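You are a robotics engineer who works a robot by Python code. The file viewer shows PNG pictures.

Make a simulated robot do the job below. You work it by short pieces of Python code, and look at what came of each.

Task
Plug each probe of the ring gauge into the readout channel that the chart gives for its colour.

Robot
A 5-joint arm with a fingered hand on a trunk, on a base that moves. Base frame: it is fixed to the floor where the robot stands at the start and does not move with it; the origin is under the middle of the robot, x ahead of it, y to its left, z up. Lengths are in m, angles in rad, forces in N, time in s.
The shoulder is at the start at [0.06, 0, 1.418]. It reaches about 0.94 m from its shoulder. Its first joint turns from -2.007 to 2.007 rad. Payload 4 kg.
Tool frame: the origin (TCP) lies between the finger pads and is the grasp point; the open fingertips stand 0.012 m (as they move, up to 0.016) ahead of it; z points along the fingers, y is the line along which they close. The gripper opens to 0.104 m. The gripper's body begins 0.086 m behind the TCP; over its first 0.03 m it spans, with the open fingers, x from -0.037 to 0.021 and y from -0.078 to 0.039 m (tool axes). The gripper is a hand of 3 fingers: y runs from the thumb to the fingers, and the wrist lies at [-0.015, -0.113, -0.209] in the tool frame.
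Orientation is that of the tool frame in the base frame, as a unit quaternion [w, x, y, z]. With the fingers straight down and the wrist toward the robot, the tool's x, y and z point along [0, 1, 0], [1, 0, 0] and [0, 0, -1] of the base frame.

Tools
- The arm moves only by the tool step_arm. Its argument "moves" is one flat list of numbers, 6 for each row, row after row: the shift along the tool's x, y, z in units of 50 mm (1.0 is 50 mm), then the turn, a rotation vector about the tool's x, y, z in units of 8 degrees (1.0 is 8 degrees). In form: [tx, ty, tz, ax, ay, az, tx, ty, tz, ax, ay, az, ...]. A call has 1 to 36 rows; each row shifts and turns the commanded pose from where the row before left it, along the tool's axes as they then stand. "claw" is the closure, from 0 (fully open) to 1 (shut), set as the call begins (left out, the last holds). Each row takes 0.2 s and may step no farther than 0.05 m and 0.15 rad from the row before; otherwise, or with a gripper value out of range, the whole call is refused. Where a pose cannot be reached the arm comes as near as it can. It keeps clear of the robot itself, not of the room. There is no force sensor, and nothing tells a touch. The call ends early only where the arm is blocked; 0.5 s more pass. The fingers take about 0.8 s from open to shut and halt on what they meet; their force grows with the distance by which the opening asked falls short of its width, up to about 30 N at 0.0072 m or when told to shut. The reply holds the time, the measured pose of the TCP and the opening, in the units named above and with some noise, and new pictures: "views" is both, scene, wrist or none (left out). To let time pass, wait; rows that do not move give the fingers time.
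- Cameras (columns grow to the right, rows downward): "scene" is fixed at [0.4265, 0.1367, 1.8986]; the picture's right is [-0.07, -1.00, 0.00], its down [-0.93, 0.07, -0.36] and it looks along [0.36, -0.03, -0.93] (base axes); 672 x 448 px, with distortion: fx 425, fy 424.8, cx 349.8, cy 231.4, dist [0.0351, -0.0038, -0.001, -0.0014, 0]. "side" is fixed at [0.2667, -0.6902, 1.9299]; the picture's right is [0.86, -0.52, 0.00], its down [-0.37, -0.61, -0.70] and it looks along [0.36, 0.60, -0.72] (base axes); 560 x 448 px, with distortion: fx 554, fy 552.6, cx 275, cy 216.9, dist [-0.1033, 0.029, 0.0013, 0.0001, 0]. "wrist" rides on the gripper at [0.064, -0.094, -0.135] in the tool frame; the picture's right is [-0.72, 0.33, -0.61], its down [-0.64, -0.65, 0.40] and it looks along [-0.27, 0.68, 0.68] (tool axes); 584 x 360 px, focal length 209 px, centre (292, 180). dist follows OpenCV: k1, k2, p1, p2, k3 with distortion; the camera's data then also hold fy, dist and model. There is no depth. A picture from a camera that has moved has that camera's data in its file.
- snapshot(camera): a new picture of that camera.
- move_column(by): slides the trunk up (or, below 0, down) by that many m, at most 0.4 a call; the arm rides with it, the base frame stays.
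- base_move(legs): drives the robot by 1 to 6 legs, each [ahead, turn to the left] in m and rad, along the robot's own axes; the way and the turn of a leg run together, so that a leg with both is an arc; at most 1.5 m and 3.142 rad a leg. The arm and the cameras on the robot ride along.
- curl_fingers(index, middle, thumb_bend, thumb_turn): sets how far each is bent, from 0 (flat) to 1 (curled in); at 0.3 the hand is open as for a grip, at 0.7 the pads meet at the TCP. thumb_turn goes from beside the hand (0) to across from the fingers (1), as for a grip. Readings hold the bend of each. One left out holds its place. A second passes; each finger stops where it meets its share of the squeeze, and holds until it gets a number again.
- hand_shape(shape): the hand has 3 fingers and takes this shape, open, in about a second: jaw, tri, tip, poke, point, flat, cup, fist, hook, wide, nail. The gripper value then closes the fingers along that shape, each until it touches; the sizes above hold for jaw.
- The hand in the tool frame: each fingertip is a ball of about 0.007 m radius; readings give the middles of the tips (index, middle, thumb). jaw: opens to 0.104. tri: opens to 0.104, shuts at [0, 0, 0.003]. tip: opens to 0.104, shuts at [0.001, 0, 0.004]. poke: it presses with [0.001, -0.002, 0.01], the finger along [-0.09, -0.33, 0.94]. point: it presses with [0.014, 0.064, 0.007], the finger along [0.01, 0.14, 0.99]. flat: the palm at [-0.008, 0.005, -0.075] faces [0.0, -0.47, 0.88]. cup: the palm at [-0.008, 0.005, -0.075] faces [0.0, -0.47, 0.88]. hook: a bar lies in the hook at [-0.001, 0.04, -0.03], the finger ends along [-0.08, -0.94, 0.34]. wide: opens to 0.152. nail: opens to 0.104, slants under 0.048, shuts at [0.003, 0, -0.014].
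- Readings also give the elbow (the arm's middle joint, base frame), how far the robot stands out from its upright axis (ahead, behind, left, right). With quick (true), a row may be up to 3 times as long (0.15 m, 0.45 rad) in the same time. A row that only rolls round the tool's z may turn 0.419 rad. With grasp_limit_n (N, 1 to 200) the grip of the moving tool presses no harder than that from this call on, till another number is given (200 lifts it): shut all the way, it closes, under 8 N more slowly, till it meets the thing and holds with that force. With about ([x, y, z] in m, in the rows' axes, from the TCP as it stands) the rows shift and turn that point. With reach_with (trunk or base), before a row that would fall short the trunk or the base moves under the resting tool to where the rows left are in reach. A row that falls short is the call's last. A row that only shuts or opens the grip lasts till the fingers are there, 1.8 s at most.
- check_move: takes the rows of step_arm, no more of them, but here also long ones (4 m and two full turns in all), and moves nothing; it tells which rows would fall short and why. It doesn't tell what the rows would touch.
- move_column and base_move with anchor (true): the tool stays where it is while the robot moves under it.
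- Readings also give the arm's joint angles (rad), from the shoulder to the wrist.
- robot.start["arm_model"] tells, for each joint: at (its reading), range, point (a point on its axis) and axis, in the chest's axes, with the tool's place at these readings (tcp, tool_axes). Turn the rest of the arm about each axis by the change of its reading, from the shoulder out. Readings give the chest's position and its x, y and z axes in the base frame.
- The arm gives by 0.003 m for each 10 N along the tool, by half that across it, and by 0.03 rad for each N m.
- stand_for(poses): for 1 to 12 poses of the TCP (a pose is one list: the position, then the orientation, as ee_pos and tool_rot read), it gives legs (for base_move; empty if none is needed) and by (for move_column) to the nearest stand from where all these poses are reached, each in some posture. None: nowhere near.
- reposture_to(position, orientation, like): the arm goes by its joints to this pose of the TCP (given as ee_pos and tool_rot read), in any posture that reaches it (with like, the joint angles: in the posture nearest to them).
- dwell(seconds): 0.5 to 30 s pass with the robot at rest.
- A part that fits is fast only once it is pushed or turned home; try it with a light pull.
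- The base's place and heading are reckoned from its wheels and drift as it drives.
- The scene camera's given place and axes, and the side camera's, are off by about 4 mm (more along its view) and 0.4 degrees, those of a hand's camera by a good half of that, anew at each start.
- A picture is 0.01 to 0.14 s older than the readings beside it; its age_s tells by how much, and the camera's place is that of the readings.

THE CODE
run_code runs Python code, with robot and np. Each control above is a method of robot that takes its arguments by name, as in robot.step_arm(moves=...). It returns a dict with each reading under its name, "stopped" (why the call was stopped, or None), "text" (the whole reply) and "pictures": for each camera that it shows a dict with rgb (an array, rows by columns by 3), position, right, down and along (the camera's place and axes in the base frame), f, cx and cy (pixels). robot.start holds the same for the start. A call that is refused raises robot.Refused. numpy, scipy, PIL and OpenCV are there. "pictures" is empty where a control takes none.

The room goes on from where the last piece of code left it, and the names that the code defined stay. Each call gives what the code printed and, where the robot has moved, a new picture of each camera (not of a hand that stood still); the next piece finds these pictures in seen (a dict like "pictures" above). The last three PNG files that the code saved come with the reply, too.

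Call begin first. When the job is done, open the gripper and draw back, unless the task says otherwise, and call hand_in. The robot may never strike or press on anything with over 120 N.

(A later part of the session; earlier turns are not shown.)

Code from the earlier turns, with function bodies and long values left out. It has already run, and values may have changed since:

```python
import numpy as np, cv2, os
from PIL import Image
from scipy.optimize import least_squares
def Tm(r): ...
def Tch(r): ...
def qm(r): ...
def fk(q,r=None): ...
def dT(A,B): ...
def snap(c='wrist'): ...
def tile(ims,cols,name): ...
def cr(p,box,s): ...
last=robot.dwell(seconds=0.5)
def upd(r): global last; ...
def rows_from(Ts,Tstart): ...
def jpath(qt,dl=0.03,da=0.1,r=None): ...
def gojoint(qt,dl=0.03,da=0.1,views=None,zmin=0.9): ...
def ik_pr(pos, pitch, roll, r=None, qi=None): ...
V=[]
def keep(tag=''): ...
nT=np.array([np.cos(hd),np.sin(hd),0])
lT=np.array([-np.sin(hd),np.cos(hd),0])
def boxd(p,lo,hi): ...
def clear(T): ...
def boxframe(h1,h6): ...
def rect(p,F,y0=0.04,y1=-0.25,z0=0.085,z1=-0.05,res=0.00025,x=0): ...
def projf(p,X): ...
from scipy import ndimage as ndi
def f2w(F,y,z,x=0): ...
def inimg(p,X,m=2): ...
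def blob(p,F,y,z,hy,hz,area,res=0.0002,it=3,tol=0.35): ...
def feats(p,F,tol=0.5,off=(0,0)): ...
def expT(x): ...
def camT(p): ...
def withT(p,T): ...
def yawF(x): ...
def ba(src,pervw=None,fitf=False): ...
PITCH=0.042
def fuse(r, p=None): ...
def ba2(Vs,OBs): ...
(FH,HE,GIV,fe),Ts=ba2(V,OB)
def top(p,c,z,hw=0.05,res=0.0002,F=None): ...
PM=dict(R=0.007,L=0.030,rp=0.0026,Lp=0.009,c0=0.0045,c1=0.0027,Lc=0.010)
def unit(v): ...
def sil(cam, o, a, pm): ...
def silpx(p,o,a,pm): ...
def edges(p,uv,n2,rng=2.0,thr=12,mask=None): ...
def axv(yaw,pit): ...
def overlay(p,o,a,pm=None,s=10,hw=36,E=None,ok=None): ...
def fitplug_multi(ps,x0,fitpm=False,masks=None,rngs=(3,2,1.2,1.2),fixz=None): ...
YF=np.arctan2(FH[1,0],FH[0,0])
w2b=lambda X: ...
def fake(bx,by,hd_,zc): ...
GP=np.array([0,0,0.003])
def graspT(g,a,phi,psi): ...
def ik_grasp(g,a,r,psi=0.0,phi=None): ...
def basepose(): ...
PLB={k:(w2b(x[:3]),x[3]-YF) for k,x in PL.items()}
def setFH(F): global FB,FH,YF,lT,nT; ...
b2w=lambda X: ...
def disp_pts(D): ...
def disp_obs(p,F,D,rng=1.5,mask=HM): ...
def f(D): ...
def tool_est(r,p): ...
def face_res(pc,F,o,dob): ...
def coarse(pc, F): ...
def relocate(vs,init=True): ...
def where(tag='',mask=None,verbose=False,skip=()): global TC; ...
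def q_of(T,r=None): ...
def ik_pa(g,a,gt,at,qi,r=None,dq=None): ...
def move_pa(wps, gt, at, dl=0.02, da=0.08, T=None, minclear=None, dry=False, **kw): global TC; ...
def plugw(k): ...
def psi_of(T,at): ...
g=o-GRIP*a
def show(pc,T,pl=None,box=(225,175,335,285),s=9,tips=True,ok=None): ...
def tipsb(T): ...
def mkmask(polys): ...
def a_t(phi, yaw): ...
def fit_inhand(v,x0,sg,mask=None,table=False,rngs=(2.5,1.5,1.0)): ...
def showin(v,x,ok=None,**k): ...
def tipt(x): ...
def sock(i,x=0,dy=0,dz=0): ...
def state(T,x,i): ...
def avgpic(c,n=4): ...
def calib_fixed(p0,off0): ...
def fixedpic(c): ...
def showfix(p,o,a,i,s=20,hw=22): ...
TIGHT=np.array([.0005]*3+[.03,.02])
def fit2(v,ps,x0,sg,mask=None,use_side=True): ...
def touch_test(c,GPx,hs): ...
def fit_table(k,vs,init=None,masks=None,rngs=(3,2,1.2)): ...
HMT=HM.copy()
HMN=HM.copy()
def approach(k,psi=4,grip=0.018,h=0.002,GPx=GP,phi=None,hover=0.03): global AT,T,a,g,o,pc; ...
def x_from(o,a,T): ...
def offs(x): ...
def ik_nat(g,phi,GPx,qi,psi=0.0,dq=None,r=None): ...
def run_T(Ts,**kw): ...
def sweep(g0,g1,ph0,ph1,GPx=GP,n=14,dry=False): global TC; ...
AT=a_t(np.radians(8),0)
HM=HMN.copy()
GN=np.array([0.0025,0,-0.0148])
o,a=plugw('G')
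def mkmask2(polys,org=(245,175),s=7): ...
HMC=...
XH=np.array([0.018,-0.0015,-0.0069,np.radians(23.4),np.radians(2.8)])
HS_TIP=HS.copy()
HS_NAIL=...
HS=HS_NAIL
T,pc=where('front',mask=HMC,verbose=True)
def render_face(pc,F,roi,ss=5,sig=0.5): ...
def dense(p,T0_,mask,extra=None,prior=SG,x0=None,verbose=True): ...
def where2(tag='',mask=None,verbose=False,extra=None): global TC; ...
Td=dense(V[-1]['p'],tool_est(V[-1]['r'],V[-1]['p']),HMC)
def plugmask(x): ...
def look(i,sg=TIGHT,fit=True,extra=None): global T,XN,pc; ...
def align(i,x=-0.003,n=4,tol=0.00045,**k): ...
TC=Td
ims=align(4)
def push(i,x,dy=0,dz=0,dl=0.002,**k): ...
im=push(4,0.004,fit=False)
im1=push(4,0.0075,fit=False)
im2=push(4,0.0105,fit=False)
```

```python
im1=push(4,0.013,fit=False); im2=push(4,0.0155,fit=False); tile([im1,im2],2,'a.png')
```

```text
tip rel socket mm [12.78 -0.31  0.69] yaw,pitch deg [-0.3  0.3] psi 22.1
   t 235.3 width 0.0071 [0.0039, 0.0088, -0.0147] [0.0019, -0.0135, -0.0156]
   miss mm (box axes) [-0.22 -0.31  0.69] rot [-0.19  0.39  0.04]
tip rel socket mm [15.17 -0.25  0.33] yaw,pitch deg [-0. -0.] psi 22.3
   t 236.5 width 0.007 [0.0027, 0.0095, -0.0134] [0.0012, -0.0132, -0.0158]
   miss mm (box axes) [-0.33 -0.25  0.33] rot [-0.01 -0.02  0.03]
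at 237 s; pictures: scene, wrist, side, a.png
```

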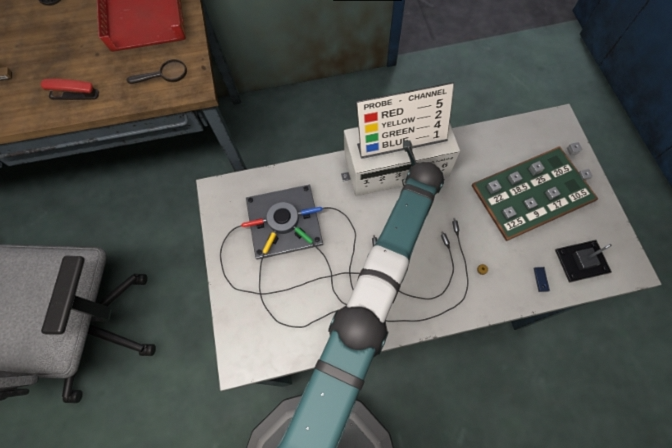

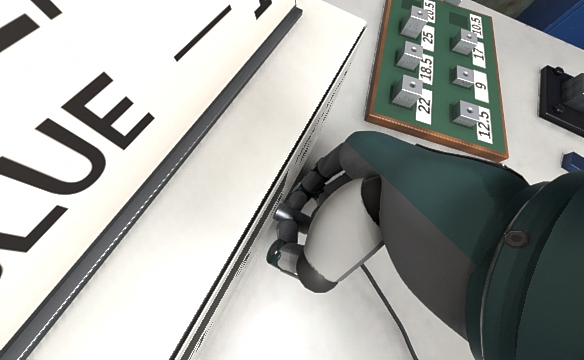

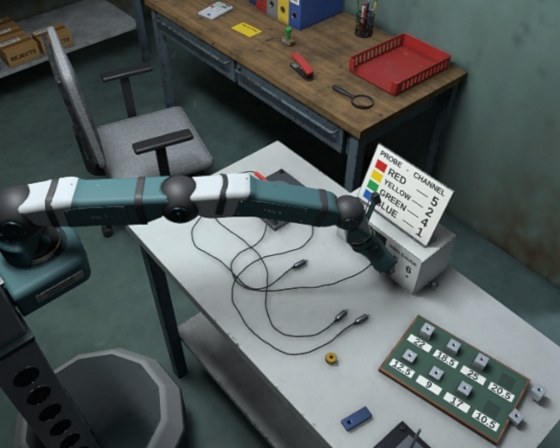

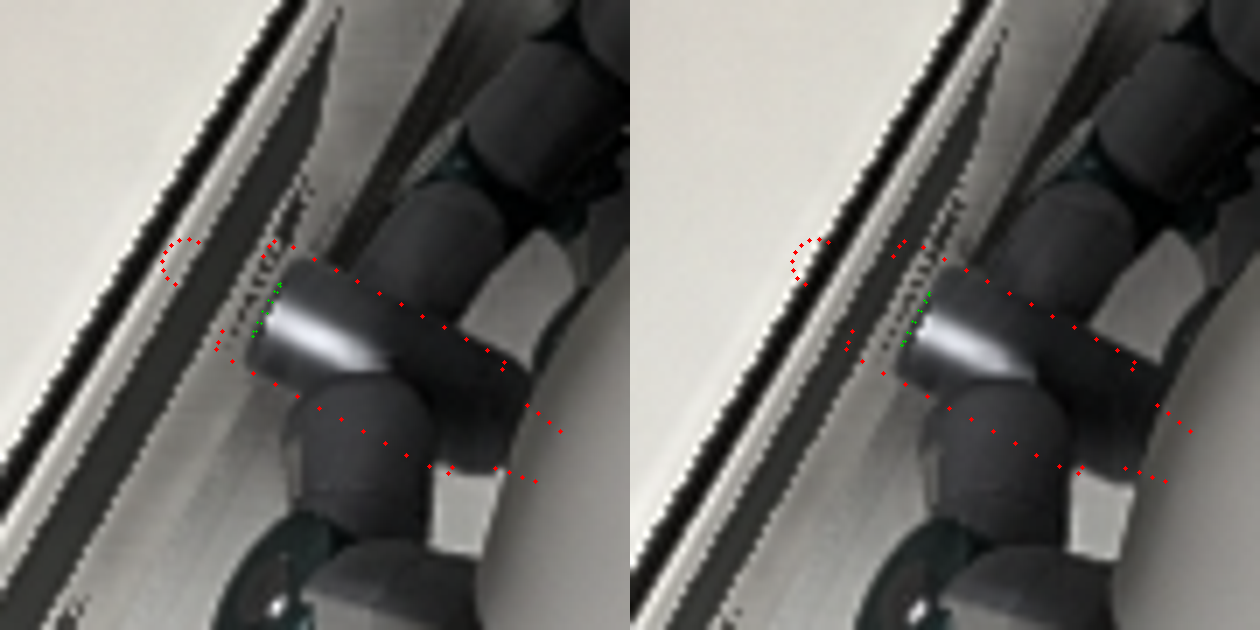

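```python
upd(robot.step_arm(moves=[0]*6,claw=1.0,grasp_limit_n=4))
im1=push(4,0.011,fit=False)
def release(i):
    global T,pc
    upd(robot.step_arm(moves=[0]*12,claw=0.72,grasp_limit_n=200)); upd(robot.dwell(seconds=0.5)); print(last['gripper_width'],last['fingertips'])
    T=TC; g1=T[:3,:3]@GN+T[:3,3]; a1=T[:3,:3]@a_t(*XH[3:])
    move_pa([(g1-0.03*T[:3,2],a1),(g1-0.03*T[:3,2]-0.035*nT,a1)],GN,a_t(*XH[3:]),dl=0.008,minclear=(0.0,0.02,0.0)); upd(robot.dwell(seconds=0.5))
release(4)
def sockmask(pc,ids):
    m=np.zeros((360,584),np.uint8)
    for i in ids:
        uv=silpx(pc,sock(i,-0.001),nT,PM)[0]; cv2.fillConvexPoly(m,cv2.convexHull(np.round(uv).astype(np.int32)),1)
    return ndi.binary_dilation(m,iterations=4)
IN=[4]
T,pc=where2('after',mask=HMN,extra=sockmask(withT(V[-1]['p'],TC@HE),IN),verbose=True)
tile([im1,overlay(pc,sock(4,-0.001),nT,s=9,hw=35)],2,'a.png')
```

```text
tip rel socket mm [15.62  1.58 -0.24] yaw,pitch deg [ 0.3 -0.1] psi 22.3
   t 238.7 width 0.008 [0.0036, 0.0106, -0.0145] [0.0028, -0.014, -0.0146]
   miss mm (box axes) [ 4.62  1.58 -0.24] rot [ 0.22 -0.23 -0.15]
0.0296 [[0.0023, 0.0214, -0.0144], [-0.0091, -0.0042, -0.0466], [0.0018, -0.0221, -0.0151]]
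dense n 5164 rms 0.074 corr [ 0.0008 -0.0008  0.0001 -0.0004 -0.0024  0.0004]
at 243 s; pictures: scene, wrist, side, a.png
```

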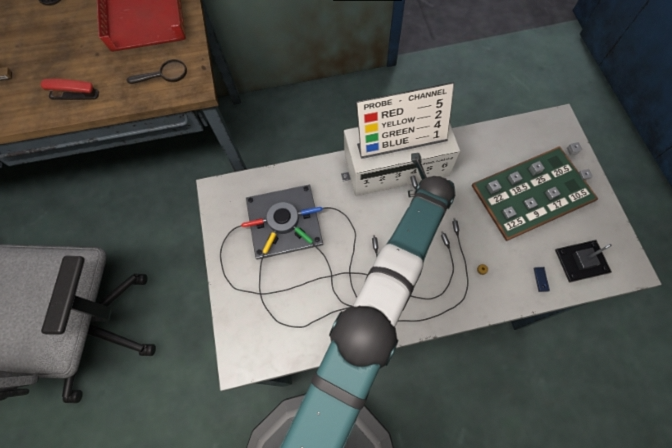

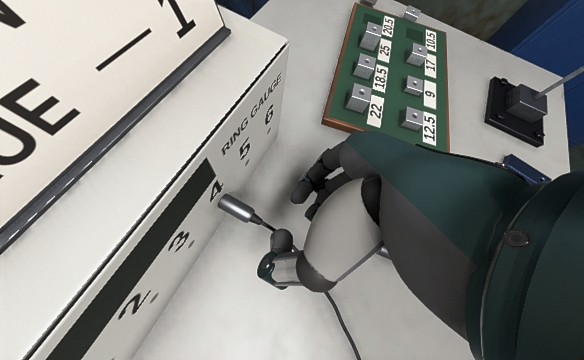

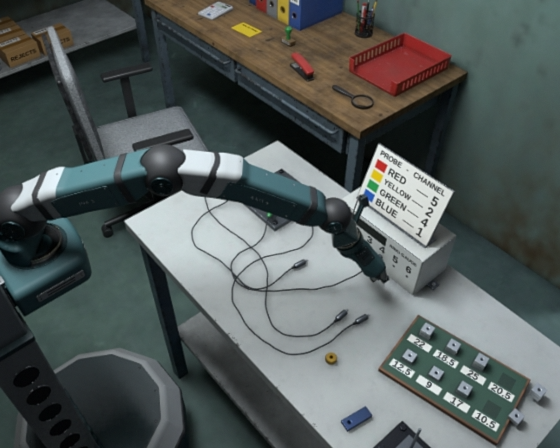

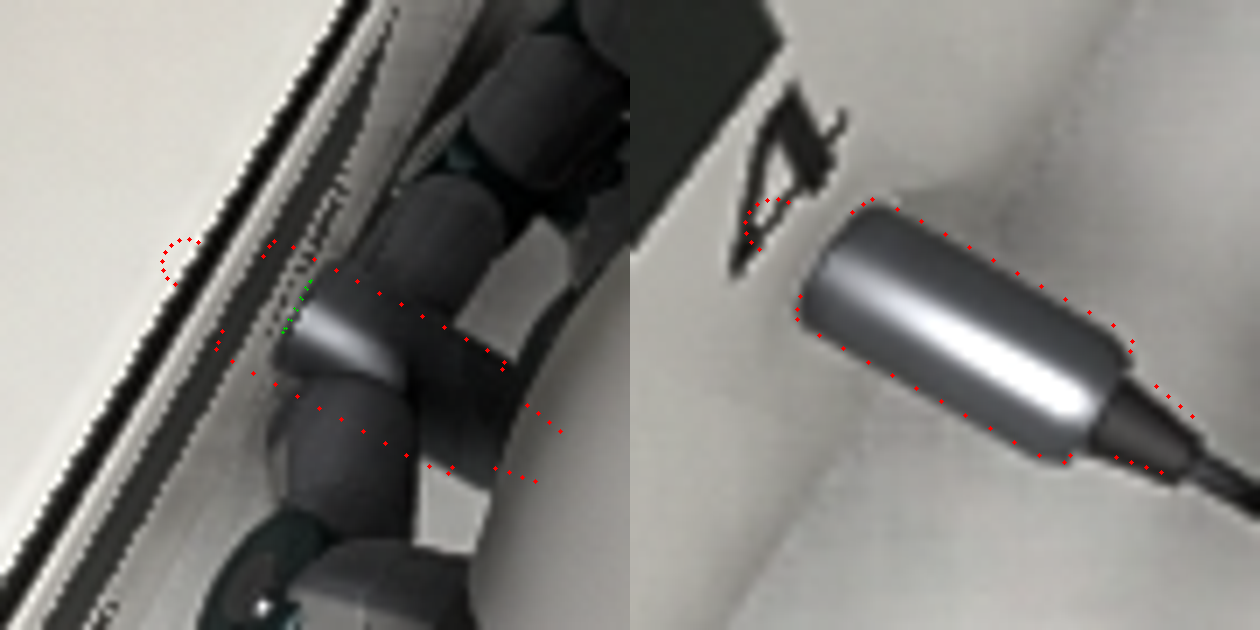

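```python
def fit_sock(i,vs,mask=None):
    mask=HMN if mask is None else mask
    o=sock(i,-0.0012); x=np.r_[o,YF,0]
    for rng in (2,1.2,1.2):
        EE=[]
        for v in vs:
            uv,n2,lab=silpx(v['pc'],x[:3],axv(*x[3:]),PM);E,ok,gm=edges(v['pc'],uv,n2,rng,mask=mask,thr=20);ok&=np.array([l!='t' for l in lab]);EE.append((E,n2,ok))
        f=lambda x:np.concatenate([((silpx(v['pc'],x[:3],axv(*x[3:]),PM)[0]-E)*n2).sum(1)[ok]/0.2 for v,(E,n2,ok) in zip(vs,EE)]+[(x[:3]-o)/0.002,(x[3:]-[YF,0])/0.1])
        s=least_squares(f,x,x_scale=[.001]*3+[.03]*2,loss='soft_l1');x=s.x
    print('socket',i,'plug front mm',((w2b(x[:3])-[0,-PITCH*(i-1),0])*1000).round(2),'yaw,pitch',np.degrees([x[3]-YF,x[4]]).round(1),'n',len(s.fun)); return x
vs=[V[-1]]
T=TC; g1=T[:3,:3]@GN+T[:3,3]
move_pa([(b2w([-0.09,-0.15,0.035]),nT)],GN,a_t(np.radians(40),0),dl=0.012,minclear=(0.01,0.02,0.01)); upd(robot.dwell(seconds=0.5))
T,pc=where2('after',mask=HMN,extra=sockmask(withT(V[-1]['p'],TC@HE),IN),verbose=True); vs.append(V[-1])
move_pa([(b2w([-0.11,-0.19,0.02]),axv(YF+np.radians(25),0))],GN,a_t(np.radians(20),0),dl=0.012,minclear=(0.01,0.02,0.01)); upd(robot.dwell(seconds=0.5))
T,pc=where2('after',mask=HMN,extra=sockmask(withT(V[-1]['p'],TC@HE),IN),verbose=True); vs.append(V[-1])
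x=fit_sock(4,vs); tile([overlay(v['pc'],x[:3],axv(*x[3:]),s=8,hw=40) for v in vs],3,'a.png')
```

```text
dense n 5914 rms 0.059 corr [ 0.0006 -0.0005 -0.0002  0.0001 -0.0009  0.0008]
dense n 6323 rms 0.073 corr [ 0.0006 -0.0001 -0.0001 -0.001  -0.0002  0.002 ]
socket 4 plug front mm [-0.73 -0.02 -0.66] yaw,pitch [-1.1  2.6] n 118
at 248 s; pictures: scene, wrist, side, a.png
```

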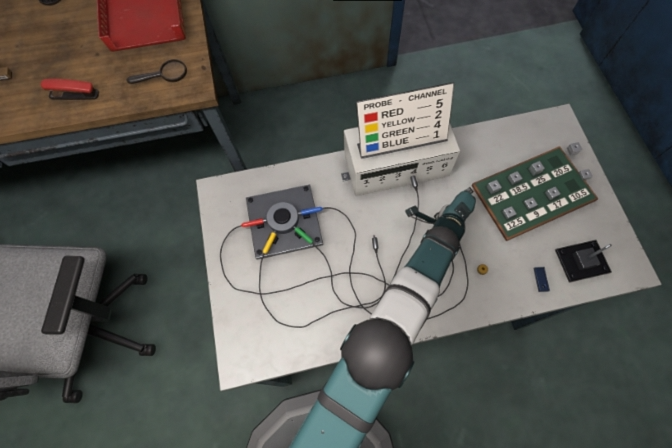

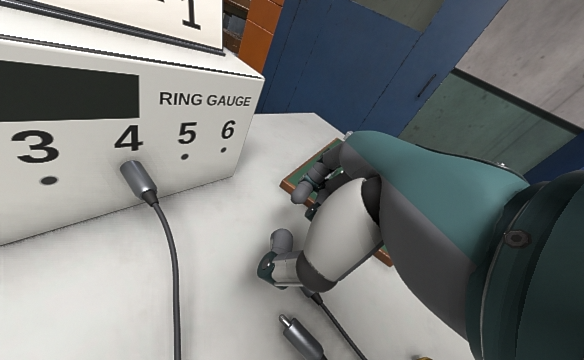

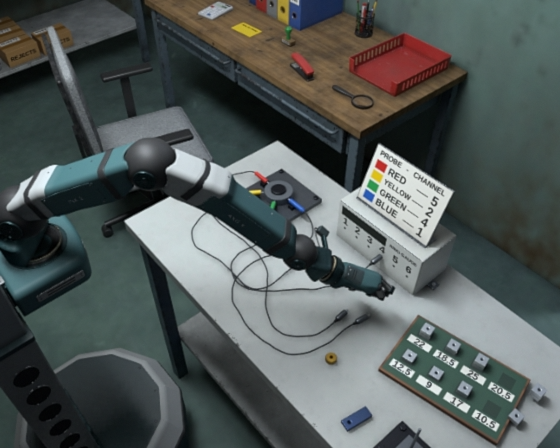

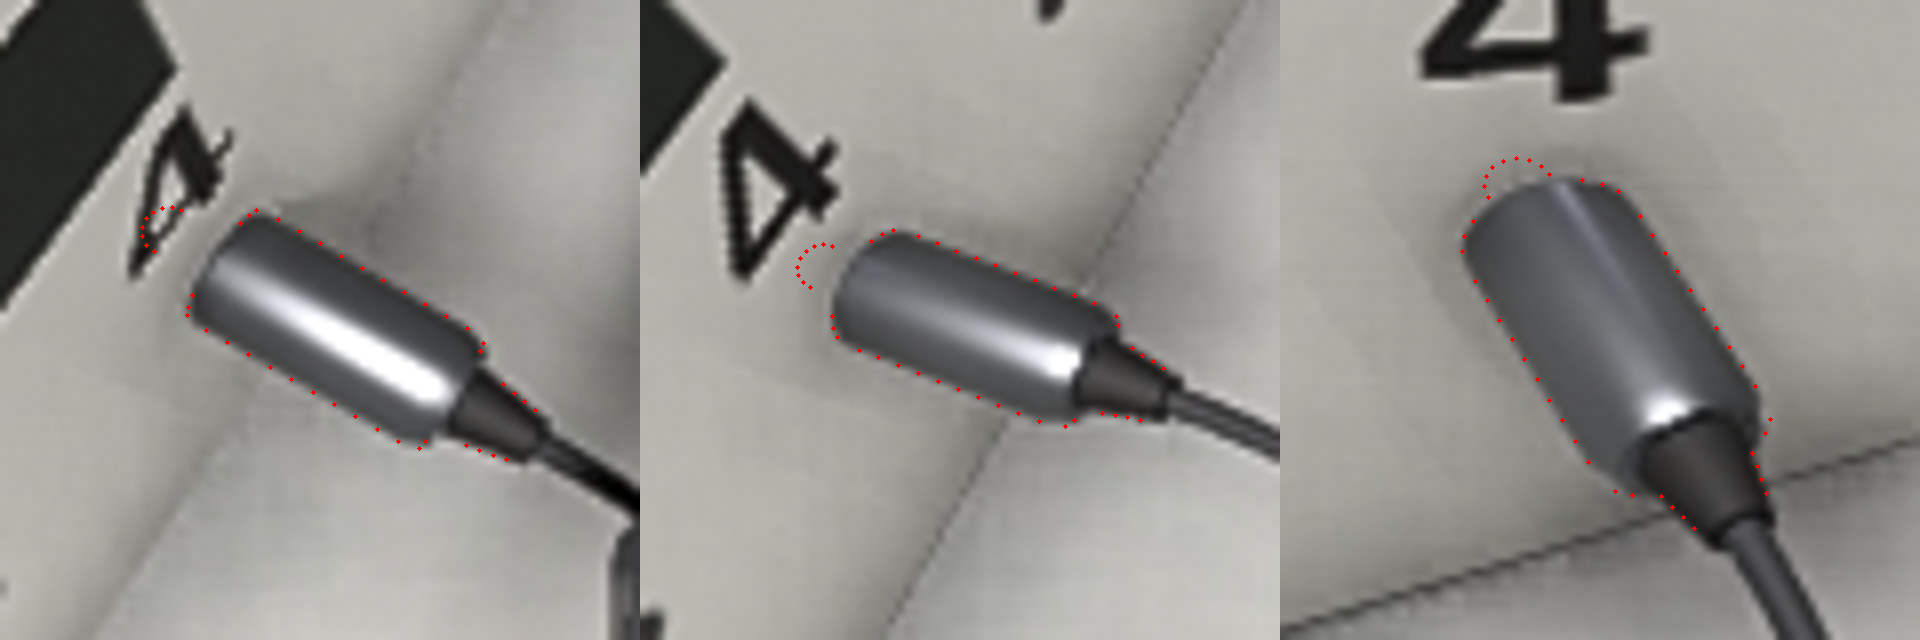

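```python
for bx,by,bh in [(-0.722,0.3235,0.014),(-0.71,0.3235,0.014),(-0.722,0.28,0),(-0.722,0.25,0),(-0.70,0.25,0),(-0.73,0.3235,-0.6)]:
  for zc in (1.127,1.08):
    out=[]
    for ph in (18,23,28):
        r_=fake(bx,by,bh,zc); xx=np.r_[GN+0.017*a_t(np.radians(ph),0),np.radians(ph),0.03]
        q,e=ik_pa(sock(5,0.016),nT,tipt(xx),a_t(*xx[3:]),qm(last),r=r_); out.append((ph,round(q[2],2),round(e*1000,1)))
    print(bx,by,bh,zc,out)
move_pa([(b2w([-0.23,-0.22,0.0]),axv(YF+np.radians(5),0))],GN,a_t(np.radians(30),0),dl=0.015,minclear=(0.01,0.02,0.01)); upd(robot.dwell(seconds=0.5))
T,pc=where2('look',mask=HMN,extra=sockmask(withT(V[-1]['p'],TC@HE),IN),verbose=True)
tile([fit_table(k,V[-1:]) for k in 'RB'],2,'a.png')
```

```text
-0.722 0.3235 0.014 1.127 [(18, np.float64(0.21), np.float64(19.1)), (23, np.float64(0.21), np.float64(10.0)), (28, np.float64(0.21), np.float64(1.3))]
-0.722 0.3235 0.014 1.08 [(18, np.float64(0.21), np.float64(18.8)), (23, np.float64(0.21), np.float64(9.5)), (28, np.float64(0.21), np.float64(0.5))]
-0.71 0.3235 0.014 1.127 [(18, np.float64(0.21), np.float64(14.5)), (23, np.float64(0.22), np.float64(5.3)), (28, np.float64(0.51), np.float64(0.0))]
-0.71 0.3235 0.014 1.08 [(18, np.float64(0.21), np.float64(14.3)), (23, np.float64(0.21), np.float64(4.8)), (28, np.float64(0.54), np.float64(0.0))]
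-0.722 0.28 0 1.127 [(18, np.float64(0.21), np.float64(7.6)), (23, np.float64(0.41), np.float64(0.0)), (28, np.float64(0.71), np.float64(0.0))]
-0.722 0.28 0 1.08 [(18, np.float64(0.21), np.float64(7.4)), (23, np.float64(0.43), np.float64(0.0)), (28, np.float64(0.72), np.float64(0.0))]
-0.722 0.25 0 1.127 [(18, np.float64(0.27), np.float64(0.0)), (23, np.float64(0.68), np.float64(0.0)), (28, np.float64(0.86), np.float64(0.0))]
-0.722 0.25 0 1.08 [(18, np.float64(0.29), np.float64(0.0)), (23, np.float64(0.69), np.float64(0.0)), (28, np.float64(0.87), np.float64(0.0))]
-0.7 0.25 0 1.127 [(18, np.float64(0.68), np.float64(0.0)), (23, np.float64(0.88), np.float64(0.0)), (28, np.float64(1.02), np.float64(0.0))]
-0.7 0.25 0 1.08 [(18, np.float64(0.69), np.float64(0.0)), (23, np.float64(0.88), np.float64(0.0)), (28, np.float64(1.03), np.float64(0.0))]
-0.73 0.3235 -0.6 1.127 [(18, np.float64(0.21), np.float64(17.5)), (23, np.float64(0.21), np.float64(8.5)), (28, np.float64(0.24), np.float64(0.0))]
-0.73 0.3235 -0.6 1.08 [(18, np.float64(0.21), np.float64(17.3)), (23, np.float64(0.21), np.float64(8.1)), (28, np.float64(0.35), np.float64(0.0))]
dense n 1786 rms 0.074 corr [ 0.0012 -0.0002  0.0001  0.0004  0.0004  0.0001]
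R [-161.9 -168.1  -43.5] 4.6 err 0.1 55
B [-133.  -209.2  -43.5] -7.8 err 0.03 55
at 251 s; pictures: scene, wrist, side, a.png
```

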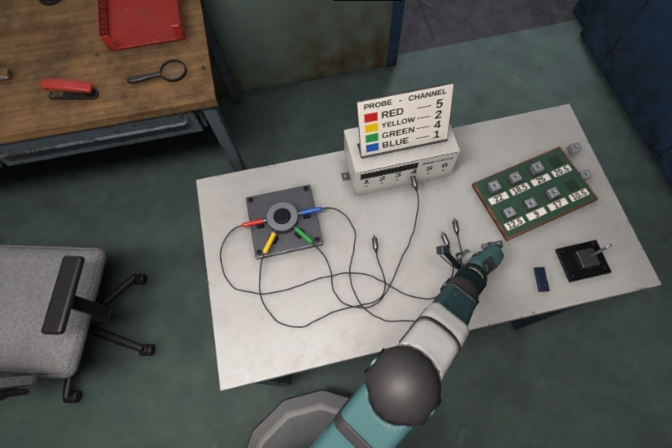

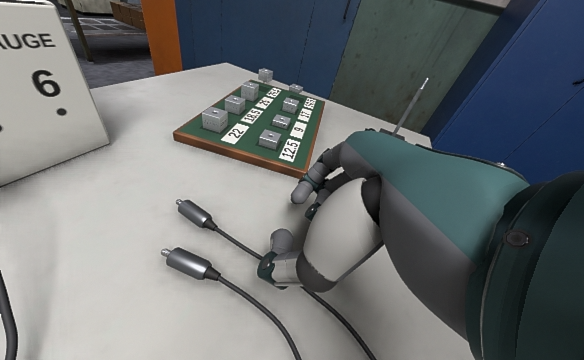

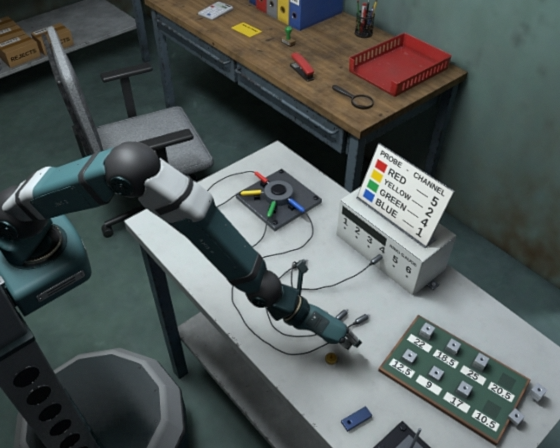

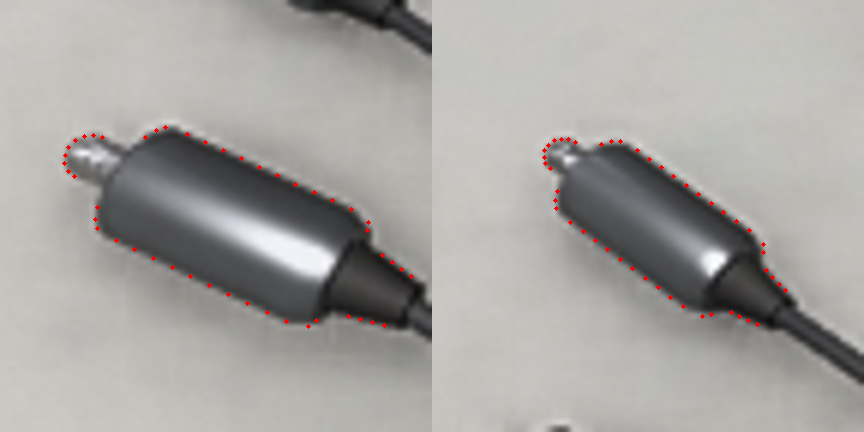

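```python
def tablemap(name='a.png',cam='scene',x0=0.03,x1=-0.42,y0=0.42,y1=-0.38,res=0.0005,p=None):
    p=p or fixedpic(cam); xs=np.arange(x0,x1,-res); ys=np.arange(y0,y1,-res); X,Y=np.meshgrid(xs,ys,indexing='ij')
    Pw=np.c_[X.ravel(),Y.ravel(),np.full(X.size,-0.047)]@FH[:3,:3].T+FH[:3,3]; uv=projf(p,Pw).astype(np.float32)
    im=cv2.remap(p['rgb'],uv[:,0].reshape(X.shape),uv[:,1].reshape(X.shape),cv2.INTER_CUBIC).copy()
    for x in np.arange(0,x1,-0.05):
        for y in np.arange(0.4,y1,-0.05):
            c=(int((y0-y)/res),int((x0-x)/res)); cv2.drawMarker(im,c,(255,0,255),cv2.MARKER_CROSS,7,1)
        cv2.putText(im,'%.2f'%x,(2,int((x0-x)/res)),0,0.5,(255,0,255),1)
    for y in np.arange(0.4,y1,-0.05): cv2.putText(im,'%.2f'%y,(int((y0-y)/res)-15,12),0,0.5,(255,0,255),1)
    Image.fromarray(im).save(name)
def park():
    global T,pc
    T=TC; g1=T[:3,:3]@GN+T[:3,3]; move_pa([(g1+[0,0,0.06],T[:3,:3]@a_t(0.5,0))],GN,a_t(0.5,0),dl=0.03)
    q=qm(last).copy(); q[0]=1.45; Ts=jpath(q); print('park min z',min(t[2,3] for t in Ts)); gojoint(q); return q
qback=qm(last).copy()
T=TC; g1=T[:3,:3]@GN+T[:3,3]; move_pa([(g1+[0,0,0.12],T[:3,:3]@a_t(0.5,0))],GN,a_t(0.5,0),dl=0.03); qup=qm(last).copy()
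q=qup.copy(); q[0]=1.4; gojoint(q); upd(robot.dwell(seconds=0.5)); print(w2b(last['ee_pos']))
tablemap(); gojoint(qup)
```

```text
[-0.5002 -0.3558  0.1019]
at 258 s; pictures: scene, wrist, side, a.png
```

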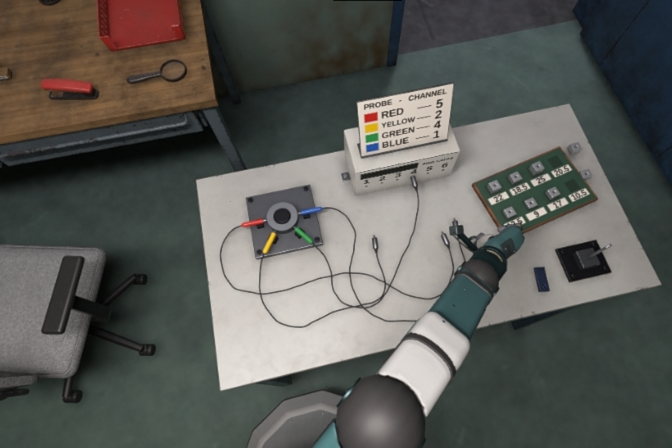

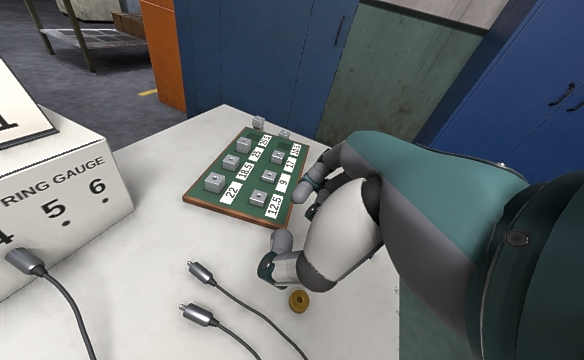

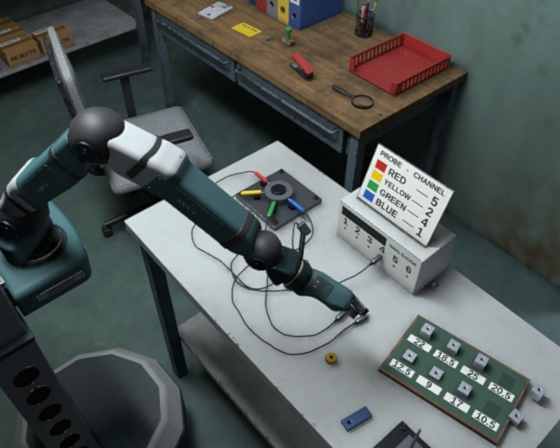

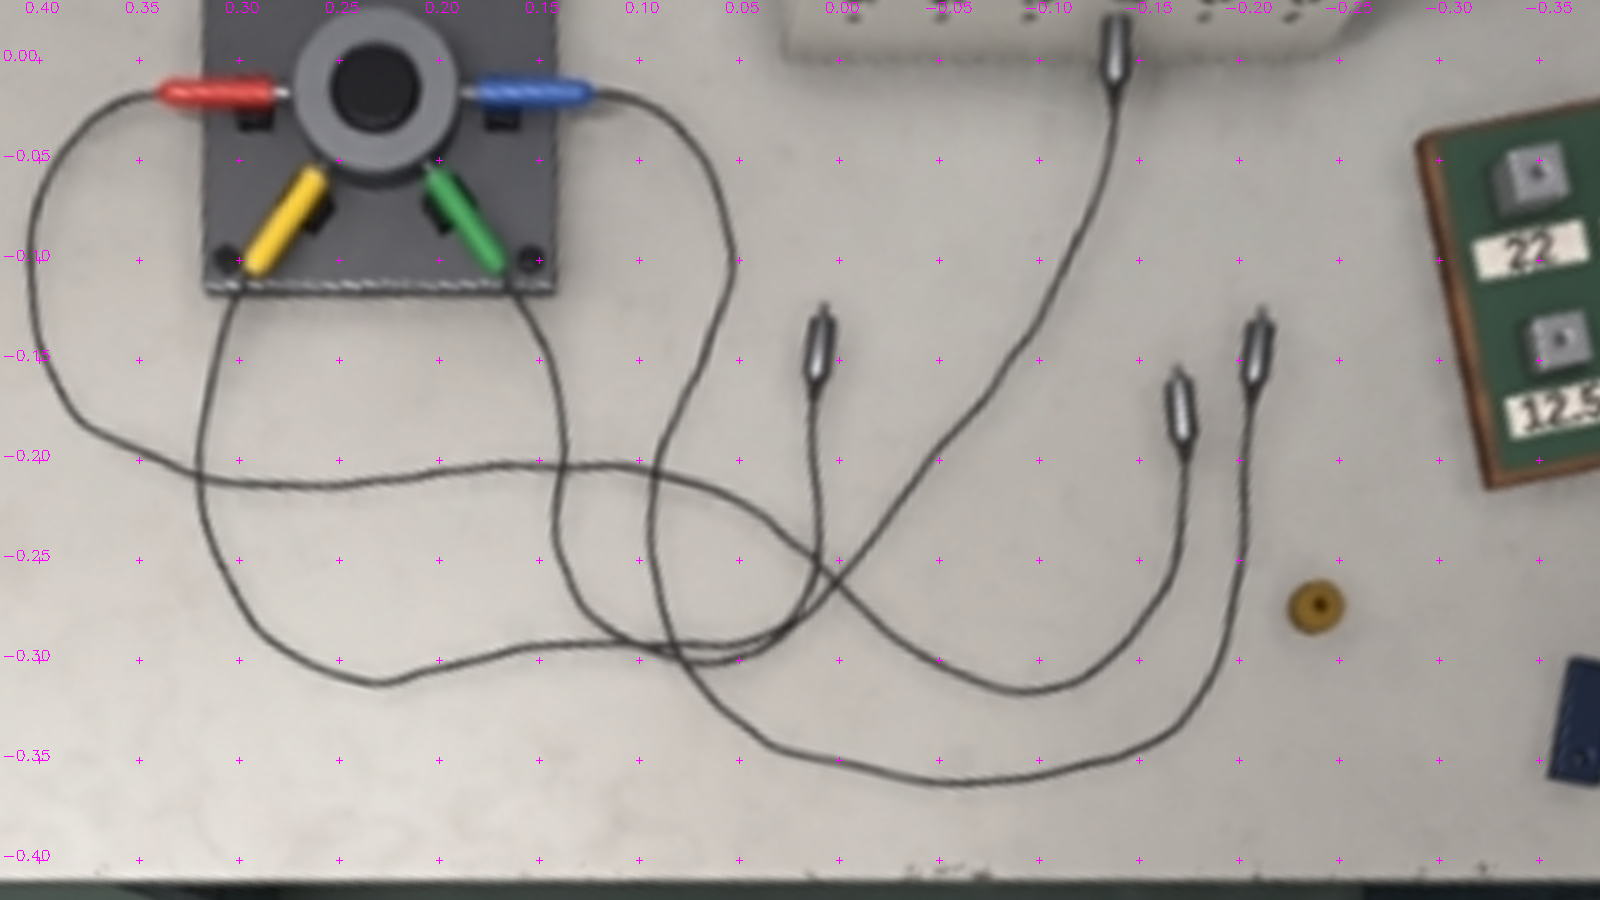

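```python
def shape(s,claw):
    global HM,HS
    upd(robot.hand_shape(shape=s)); upd(robot.step_arm(moves=[0]*6,claw=claw,grasp_limit_n=200)); upd(robot.dwell(seconds=0.5))
    HM=(HMT if s=='tip' else HMN).copy(); HS=HS_TIP if s=='tip' else HS_NAIL
    print(s,last['gripper_width'],last['fingertips'])
def where(tag='',mask=None,verbose=False,skip=()):
    global TC
    p=keep(tag); T0_=tool_est(last,p); pc=withT(p,T0_@HE)
    T=dense(p,T0_,HM if mask is None else mask,extra=sockmask(pc,IN),verbose=verbose)
    V[-1]['T']=T; V[-1]['pc']=withT(p,T@HE); V[-1]['FH']=FH.copy(); TC=T; return T,V[-1]['pc']
shape('tip',0.72)
im=approach('R',psi=0,grip=0.015,h=0.0045); Image.fromarray(im).save('a.png')
ph0=np.arctan2(AT[2],AT[0]); gg=g+[0,0,0.004]; ge=b2w([-0.178,-0.135,-0.0395])
sweep(gg,ge,ph0,np.radians(6),dry=True)
```

```text
tip 0.0286 [[0.0001, 0.021, 0.0043], [-0.0091, -0.0042, -0.0466], [-0.0001, -0.0234, 0.0034]]
phi 34.3
psi -0.2 tips rel grip [[2.2, -19.7, 3.6], [-2.0, 24.5, 4.1]] [[0.0001, 0.021, 0.0043], [-0.0091, -0.0042, -0.0466], [-0.0001, -0.0234, 0.0034]]
end yaw 36.7 q [0.8051 0.9149 1.5165 0.058  0.1745] clear [0.144 0.188 0.002]
at 267 s; pictures: scene, wrist, side, a.png
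```

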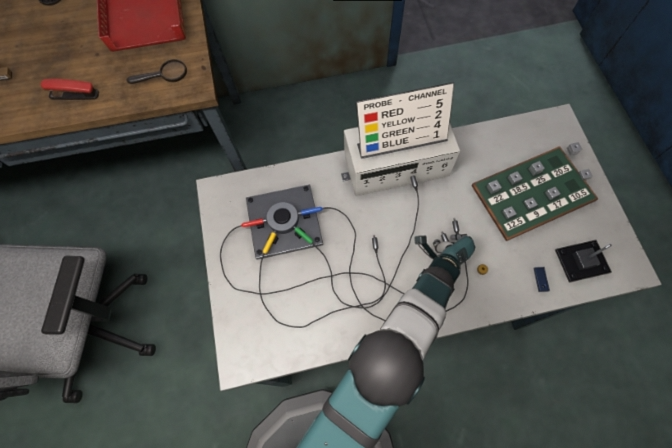

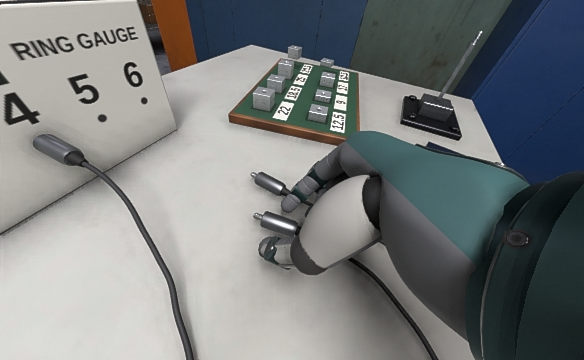

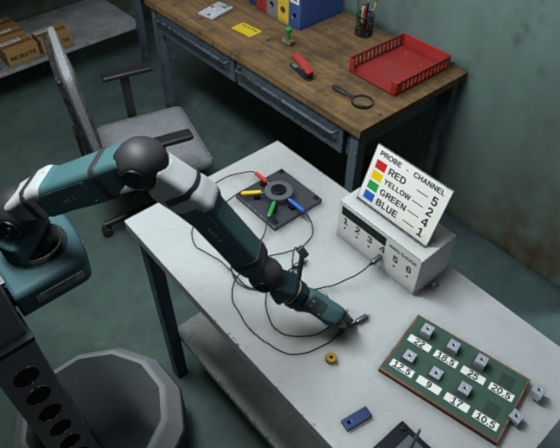

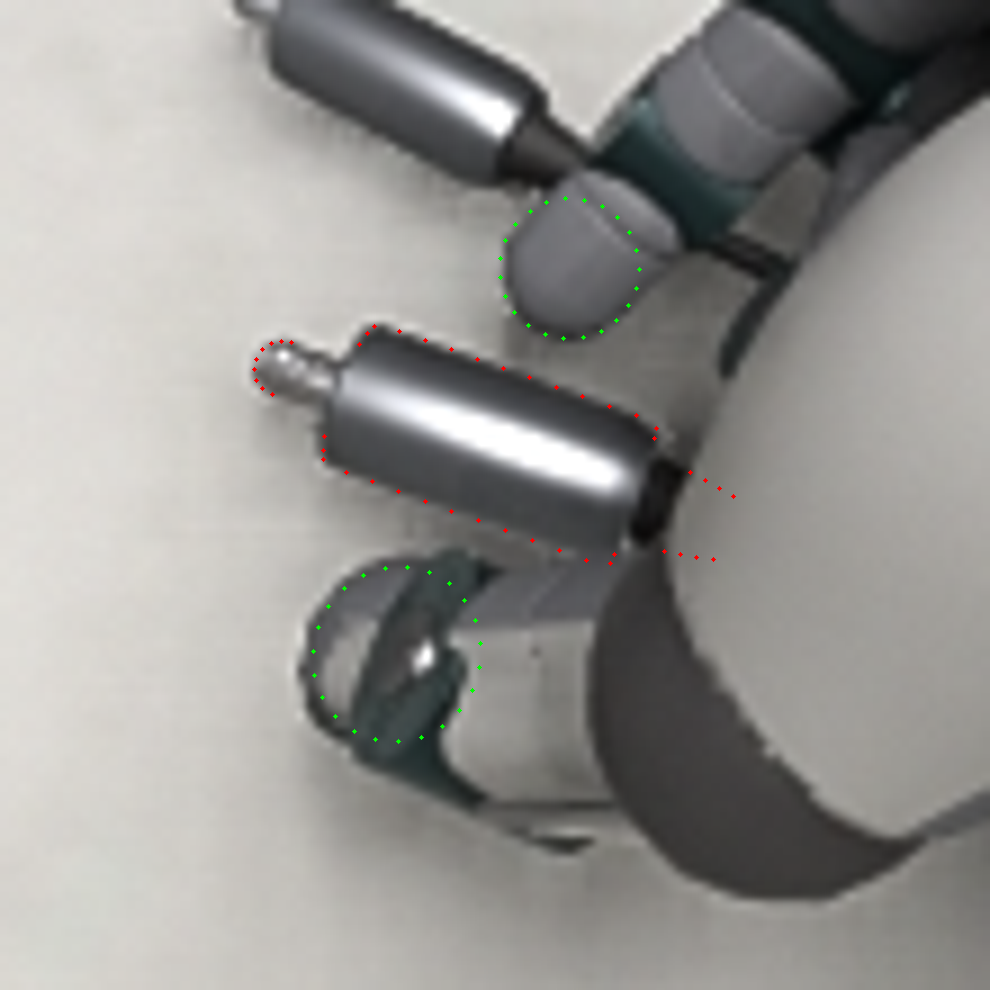

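```python
def turn(k,ge,ph1,n=14):
    global T,pc,AT
    ph0=np.arctan2(AT[2],AT[0]); gg=g+[0,0,0.004]
    upd(robot.step_arm(moves=[0]*6,claw=1.0,grasp_limit_n=3)); print(last['gripper_width'],last['fingertips'])
    T,pc=where('close'); ims=[show(pc,T,(o,a),s=6)]
    yw=sweep(gg,ge,ph0,np.radians(ph1),n=n); upd(robot.dwell(seconds=0.5)); print(last['gripper_width'],last['fingertips'])
    T,pc=where('swept'); a_=axv(yw,0); ims.append(show(pc,T,(ge-[0,0,0.004]+0.015*a_,a_),s=6))
    upd(robot.step_arm(moves=[0]*12,claw=0.7,grasp_limit_n=200)); upd(robot.dwell(seconds=0.5))
    T,pc=where('open'); v1=V[-1]; AT=a_t(np.radians(ph1),0)
    g1=T[:3,:3]@GP+T[:3,3]; move_pa([(g1+[0,0,0.018],T[:3,:3]@AT)],GP,AT); upd(robot.dwell(seconds=0.5)); T,pc=where('open')
    PLB[k]=(w2b(ge-[0,0,0.004]+0.013*a_),yw-YF-0.1)
    search_plug(k,v1)
    ims.append(fit_table(k,[V[-1],v1],rngs=(2.5,2,1.2))); return ims
def search_plug(k,v,dr=0.008,dy=0.5):
    ob,yw=PLB[k]; best=None; p=v['pc']; G_=ndi.gaussian_filter(p['rgb'].astype(float).mean(2),0.8)
    for dyw in np.arange(-dy,dy+.01,0.05):
        for dx in np.arange(-dr,dr+1e-4,0.001):
            o_=b2w([ob[0]+dx,ob[1],-0.0435]); a_=axv(YF+yw+dyw,0); uv0,n2,lab=silpx(p,o_,a_,PM); d_=projf(p,o_+0.001*lT)[0]-projf(p,o_)[0]
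            for j in range(-int(dr*1000),int(dr*1000)+1):
                uv=uv0+j*d_; ii=np.clip(np.round(uv).astype(int),0,[583,359]); okm=~HM[ii[:,1],ii[:,0]]
                s_=lambda u:ndi.map_coordinates(G_,[u[:,1],u[:,0]],order=1,mode='nearest')
                sc_=(np.clip(s_(uv+1.2*n2)-s_(uv-1.2*n2),-20,60)*okm).sum()
                if best is None or sc_>best[0]: best=(sc_,dx,j*0.001,dyw)
    PLB[k]=(np.array([ob[0]+best[1],ob[1]+best[2],-0.0435]),yw+best[3])
ims=turn('R',ge,6); tile(ims,3,'a.png')
```

```text
0.0074 [[0.0013, 0.0128, 0.0043], [-0.0087, -0.0031, -0.0507], [-0.0003, -0.0122, 0.0032]]
end yaw 36.7 q [0.805  0.9157 1.5156 0.0584 0.1745] clear [0.144 0.188 0.002]
0.0081 [[0.0013, 0.0128, 0.0043], [-0.0078, -0.003, -0.053], [-0.0004, -0.0111, 0.0031]]
R [-165.3 -129.2  -43.5] 31.9 err 0.1 65
at 275 s; pictures: scene, wrist, side, a.png
```

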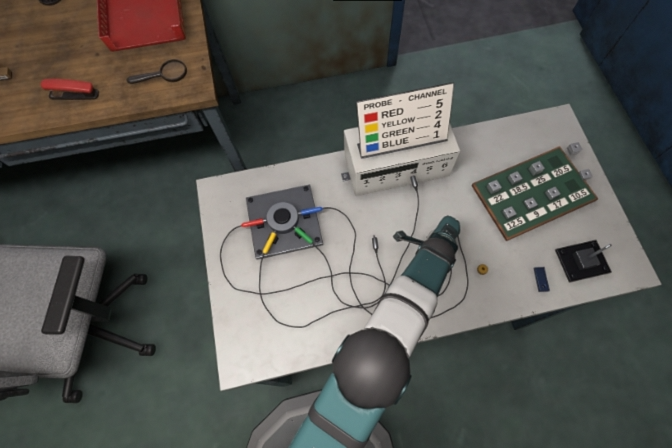

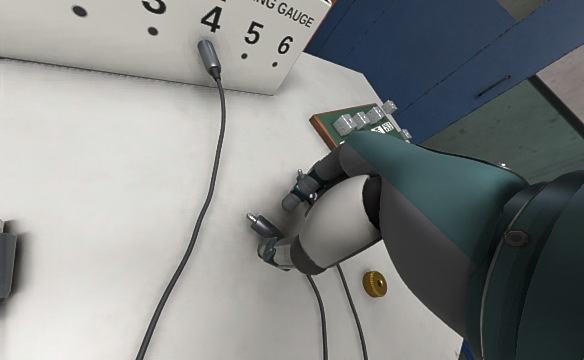

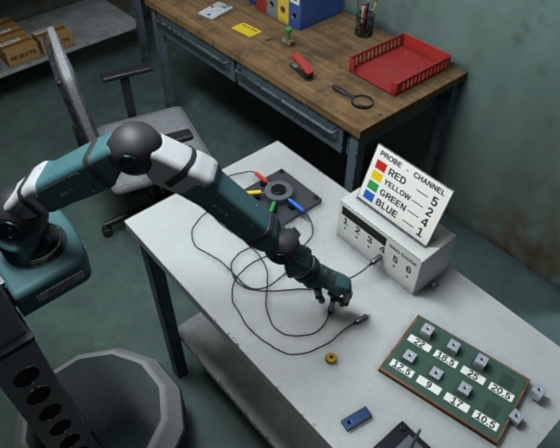

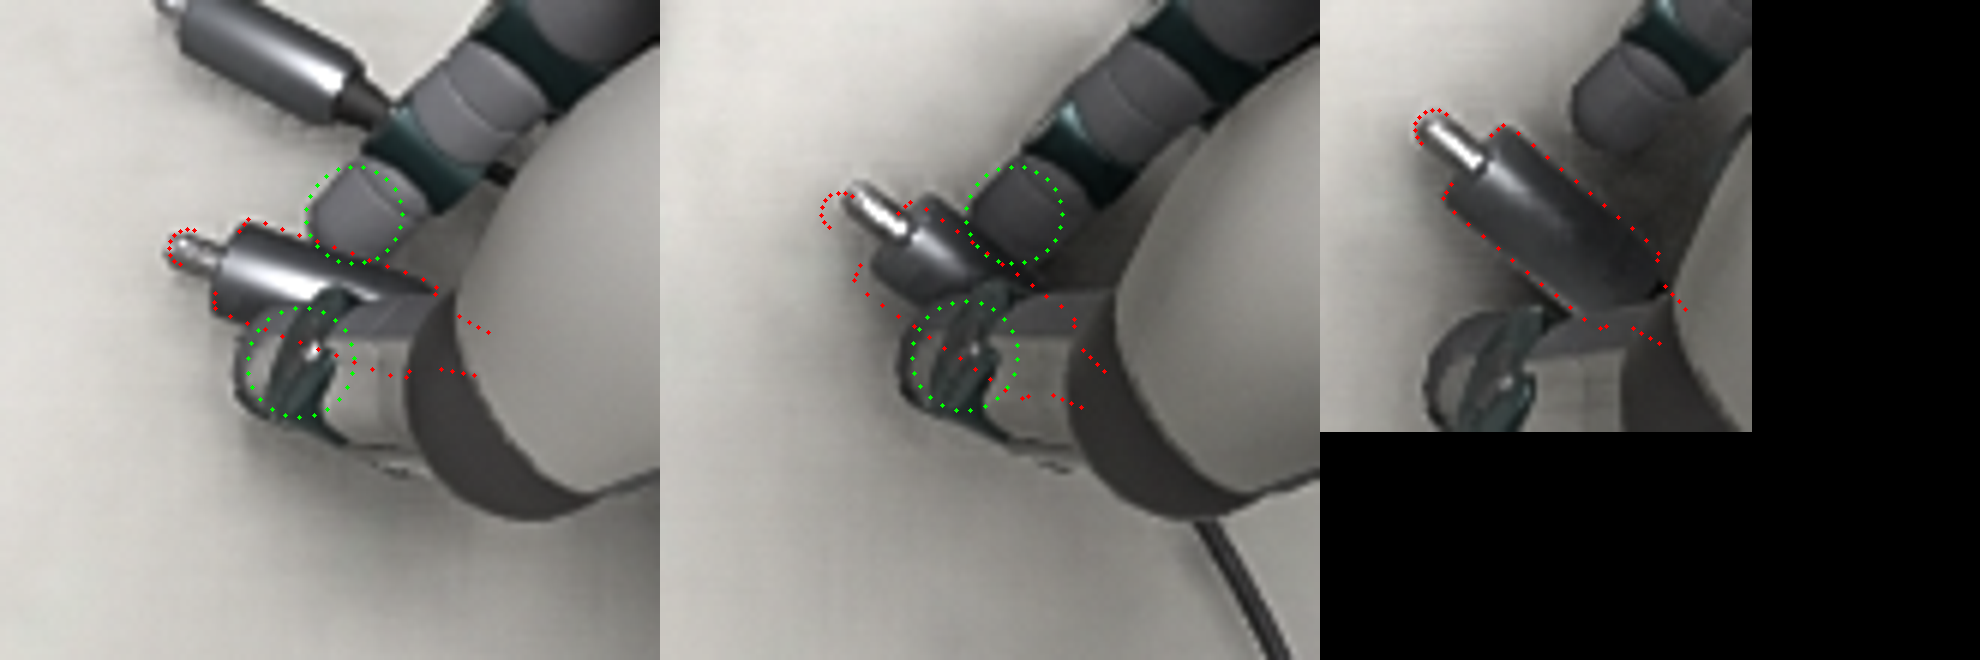

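```python
def shift_base(tx,ty):
    global T,pc
    T=TC; g1=T[:3,:3]@GP+T[:3,3]; move_pa([(g1+[0,0,0.12],T[:3,:3]@a_t(0.3,0))],GP,a_t(0.3,0),dl=0.03,minclear=(0.01,0.02,-0.002))
    gojoint(np.array([qm(last)[0],0.25,2.15,-0.3,1.0]),zmin=0.95); print('carry pose',w2b(last['ee_pos']))
    bx,by,bh=basepose(); x0=-0.88; x1=-0.80; ang=np.arctan2(ty-by,x1-x0)
    r=upd(robot.base_move(legs=[[float(x0-bx),0],[0,float(ang-bh)],[float(np.hypot(ty-by,x1-x0)),0],[0,float(-ang)]])); print(r['stopped'],basepose())
    q,psi,e=ik_grasp(b2w([-0.19,-0.10,0.07]),nT,last,phi=np.radians(45)); print(q,e,np.array([clear(t) for t in jpath(q)]).min(0))
    gojoint(q); upd(robot.dwell(seconds=0.6)); keep('loc'); relocate(V[-1:]); bx,by,bh=basepose(); print(basepose())
    r=upd(robot.base_move(legs=[[float(tx-bx),0]])); upd(robot.dwell(seconds=0.6)); keep('loc'); relocate(V[-1:]); print(basepose())
    T,pc=where('loc',verbose=True)
print(w2b(fk(np.array([qm(last)[0],0.25,2.15,-0.3,1.0]))[:3,3]))
shift_base(-0.722,0.17)
```

```text
[-0.2245 -0.0671  0.1963]
carry pose [-0.2212 -0.0671  0.1927]
None (np.float64(-0.8051856782317205), np.float64(0.16476234504600873), np.float64(-0.06126063210781295))
[ 0.4405  0.5532  1.9554 -0.0669  1.4904] 6.150027709317385e-11 [0.181 0.216 0.103]
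relocate: n [11] rms 0.5 shift [-0.0044 -0.008  -0.0088]
(np.float64(-0.8009430094032369), np.float64(0.1649094452708392), np.float64(-0.053521200516970915))
relocate: n [11] rms 0.48 shift [-0.0001 -0.0001  0.0004]
(np.float64(-0.7245415134662737), np.float64(0.1609338598842903), np.float64(-0.05470523545051359))
dense n 4472 rms 0.062 corr [-0.      0.      0.0001 -0.0003 -0.0007  0.0005]
at 292 s; pictures: scene, wrist, side
```

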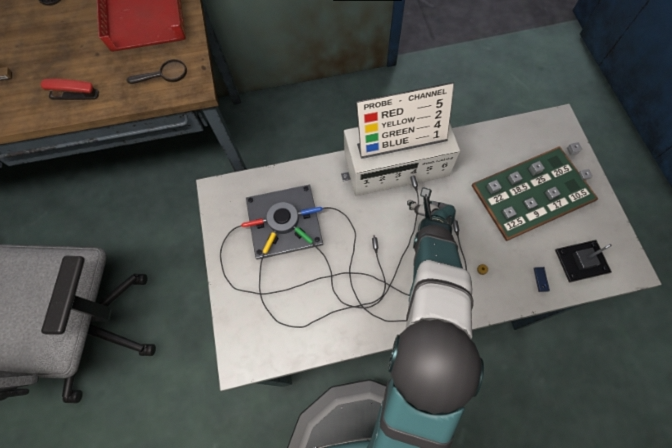

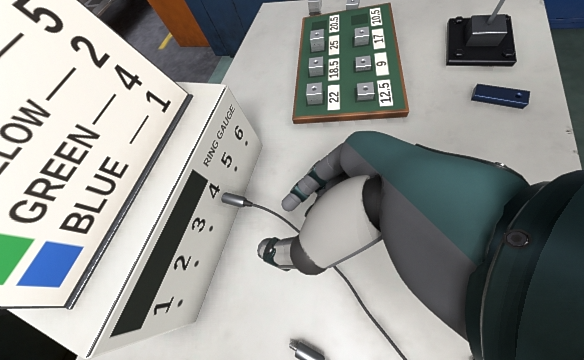

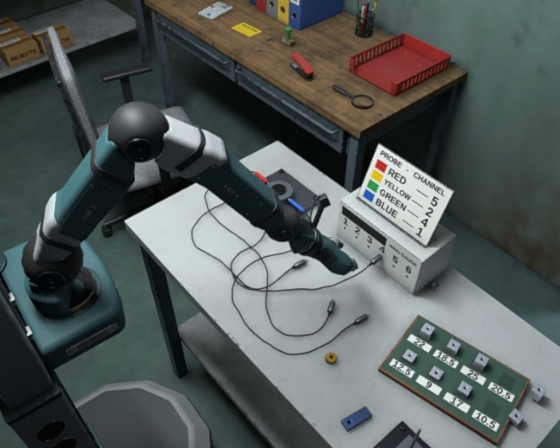

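```python
shape('nail',0.76)
im=approach('R',psi=0,grip=0.018,h=0.0012,GPx=GN,hover=0.03); print(last['bend'])
fit_table('R',V[-1:],rngs=(3,2,1.2)); o,a=plugw('R')
tile([im,show(pc,T,(o,a))],2,'a.png'); print(x_from(o,a,T))
```

```text
nail 0.0239 [[0.0021, 0.0189, -0.0137], [-0.0094, -0.0038, -0.0466], [0.0018, -0.0206, -0.0147]]
phi 19.1
psi 0.7 tips rel grip [[9.7, -17.5, 1.0], [-11.6, 16.2, 1.9]] [[0.0019, 0.0193, -0.0143], [-0.0094, -0.0038, -0.0466], [0.0018, -0.0206, -0.0147]]
[0.71, 0.93, 0.5, 1.0]
R [-165.1 -129.5  -43.5] 31.5 err 0.1 32
[ 0.0195 -0.0003 -0.0069  0.3306  0.0086]
at 302 s; pictures: scene, wrist, side, a.png
```

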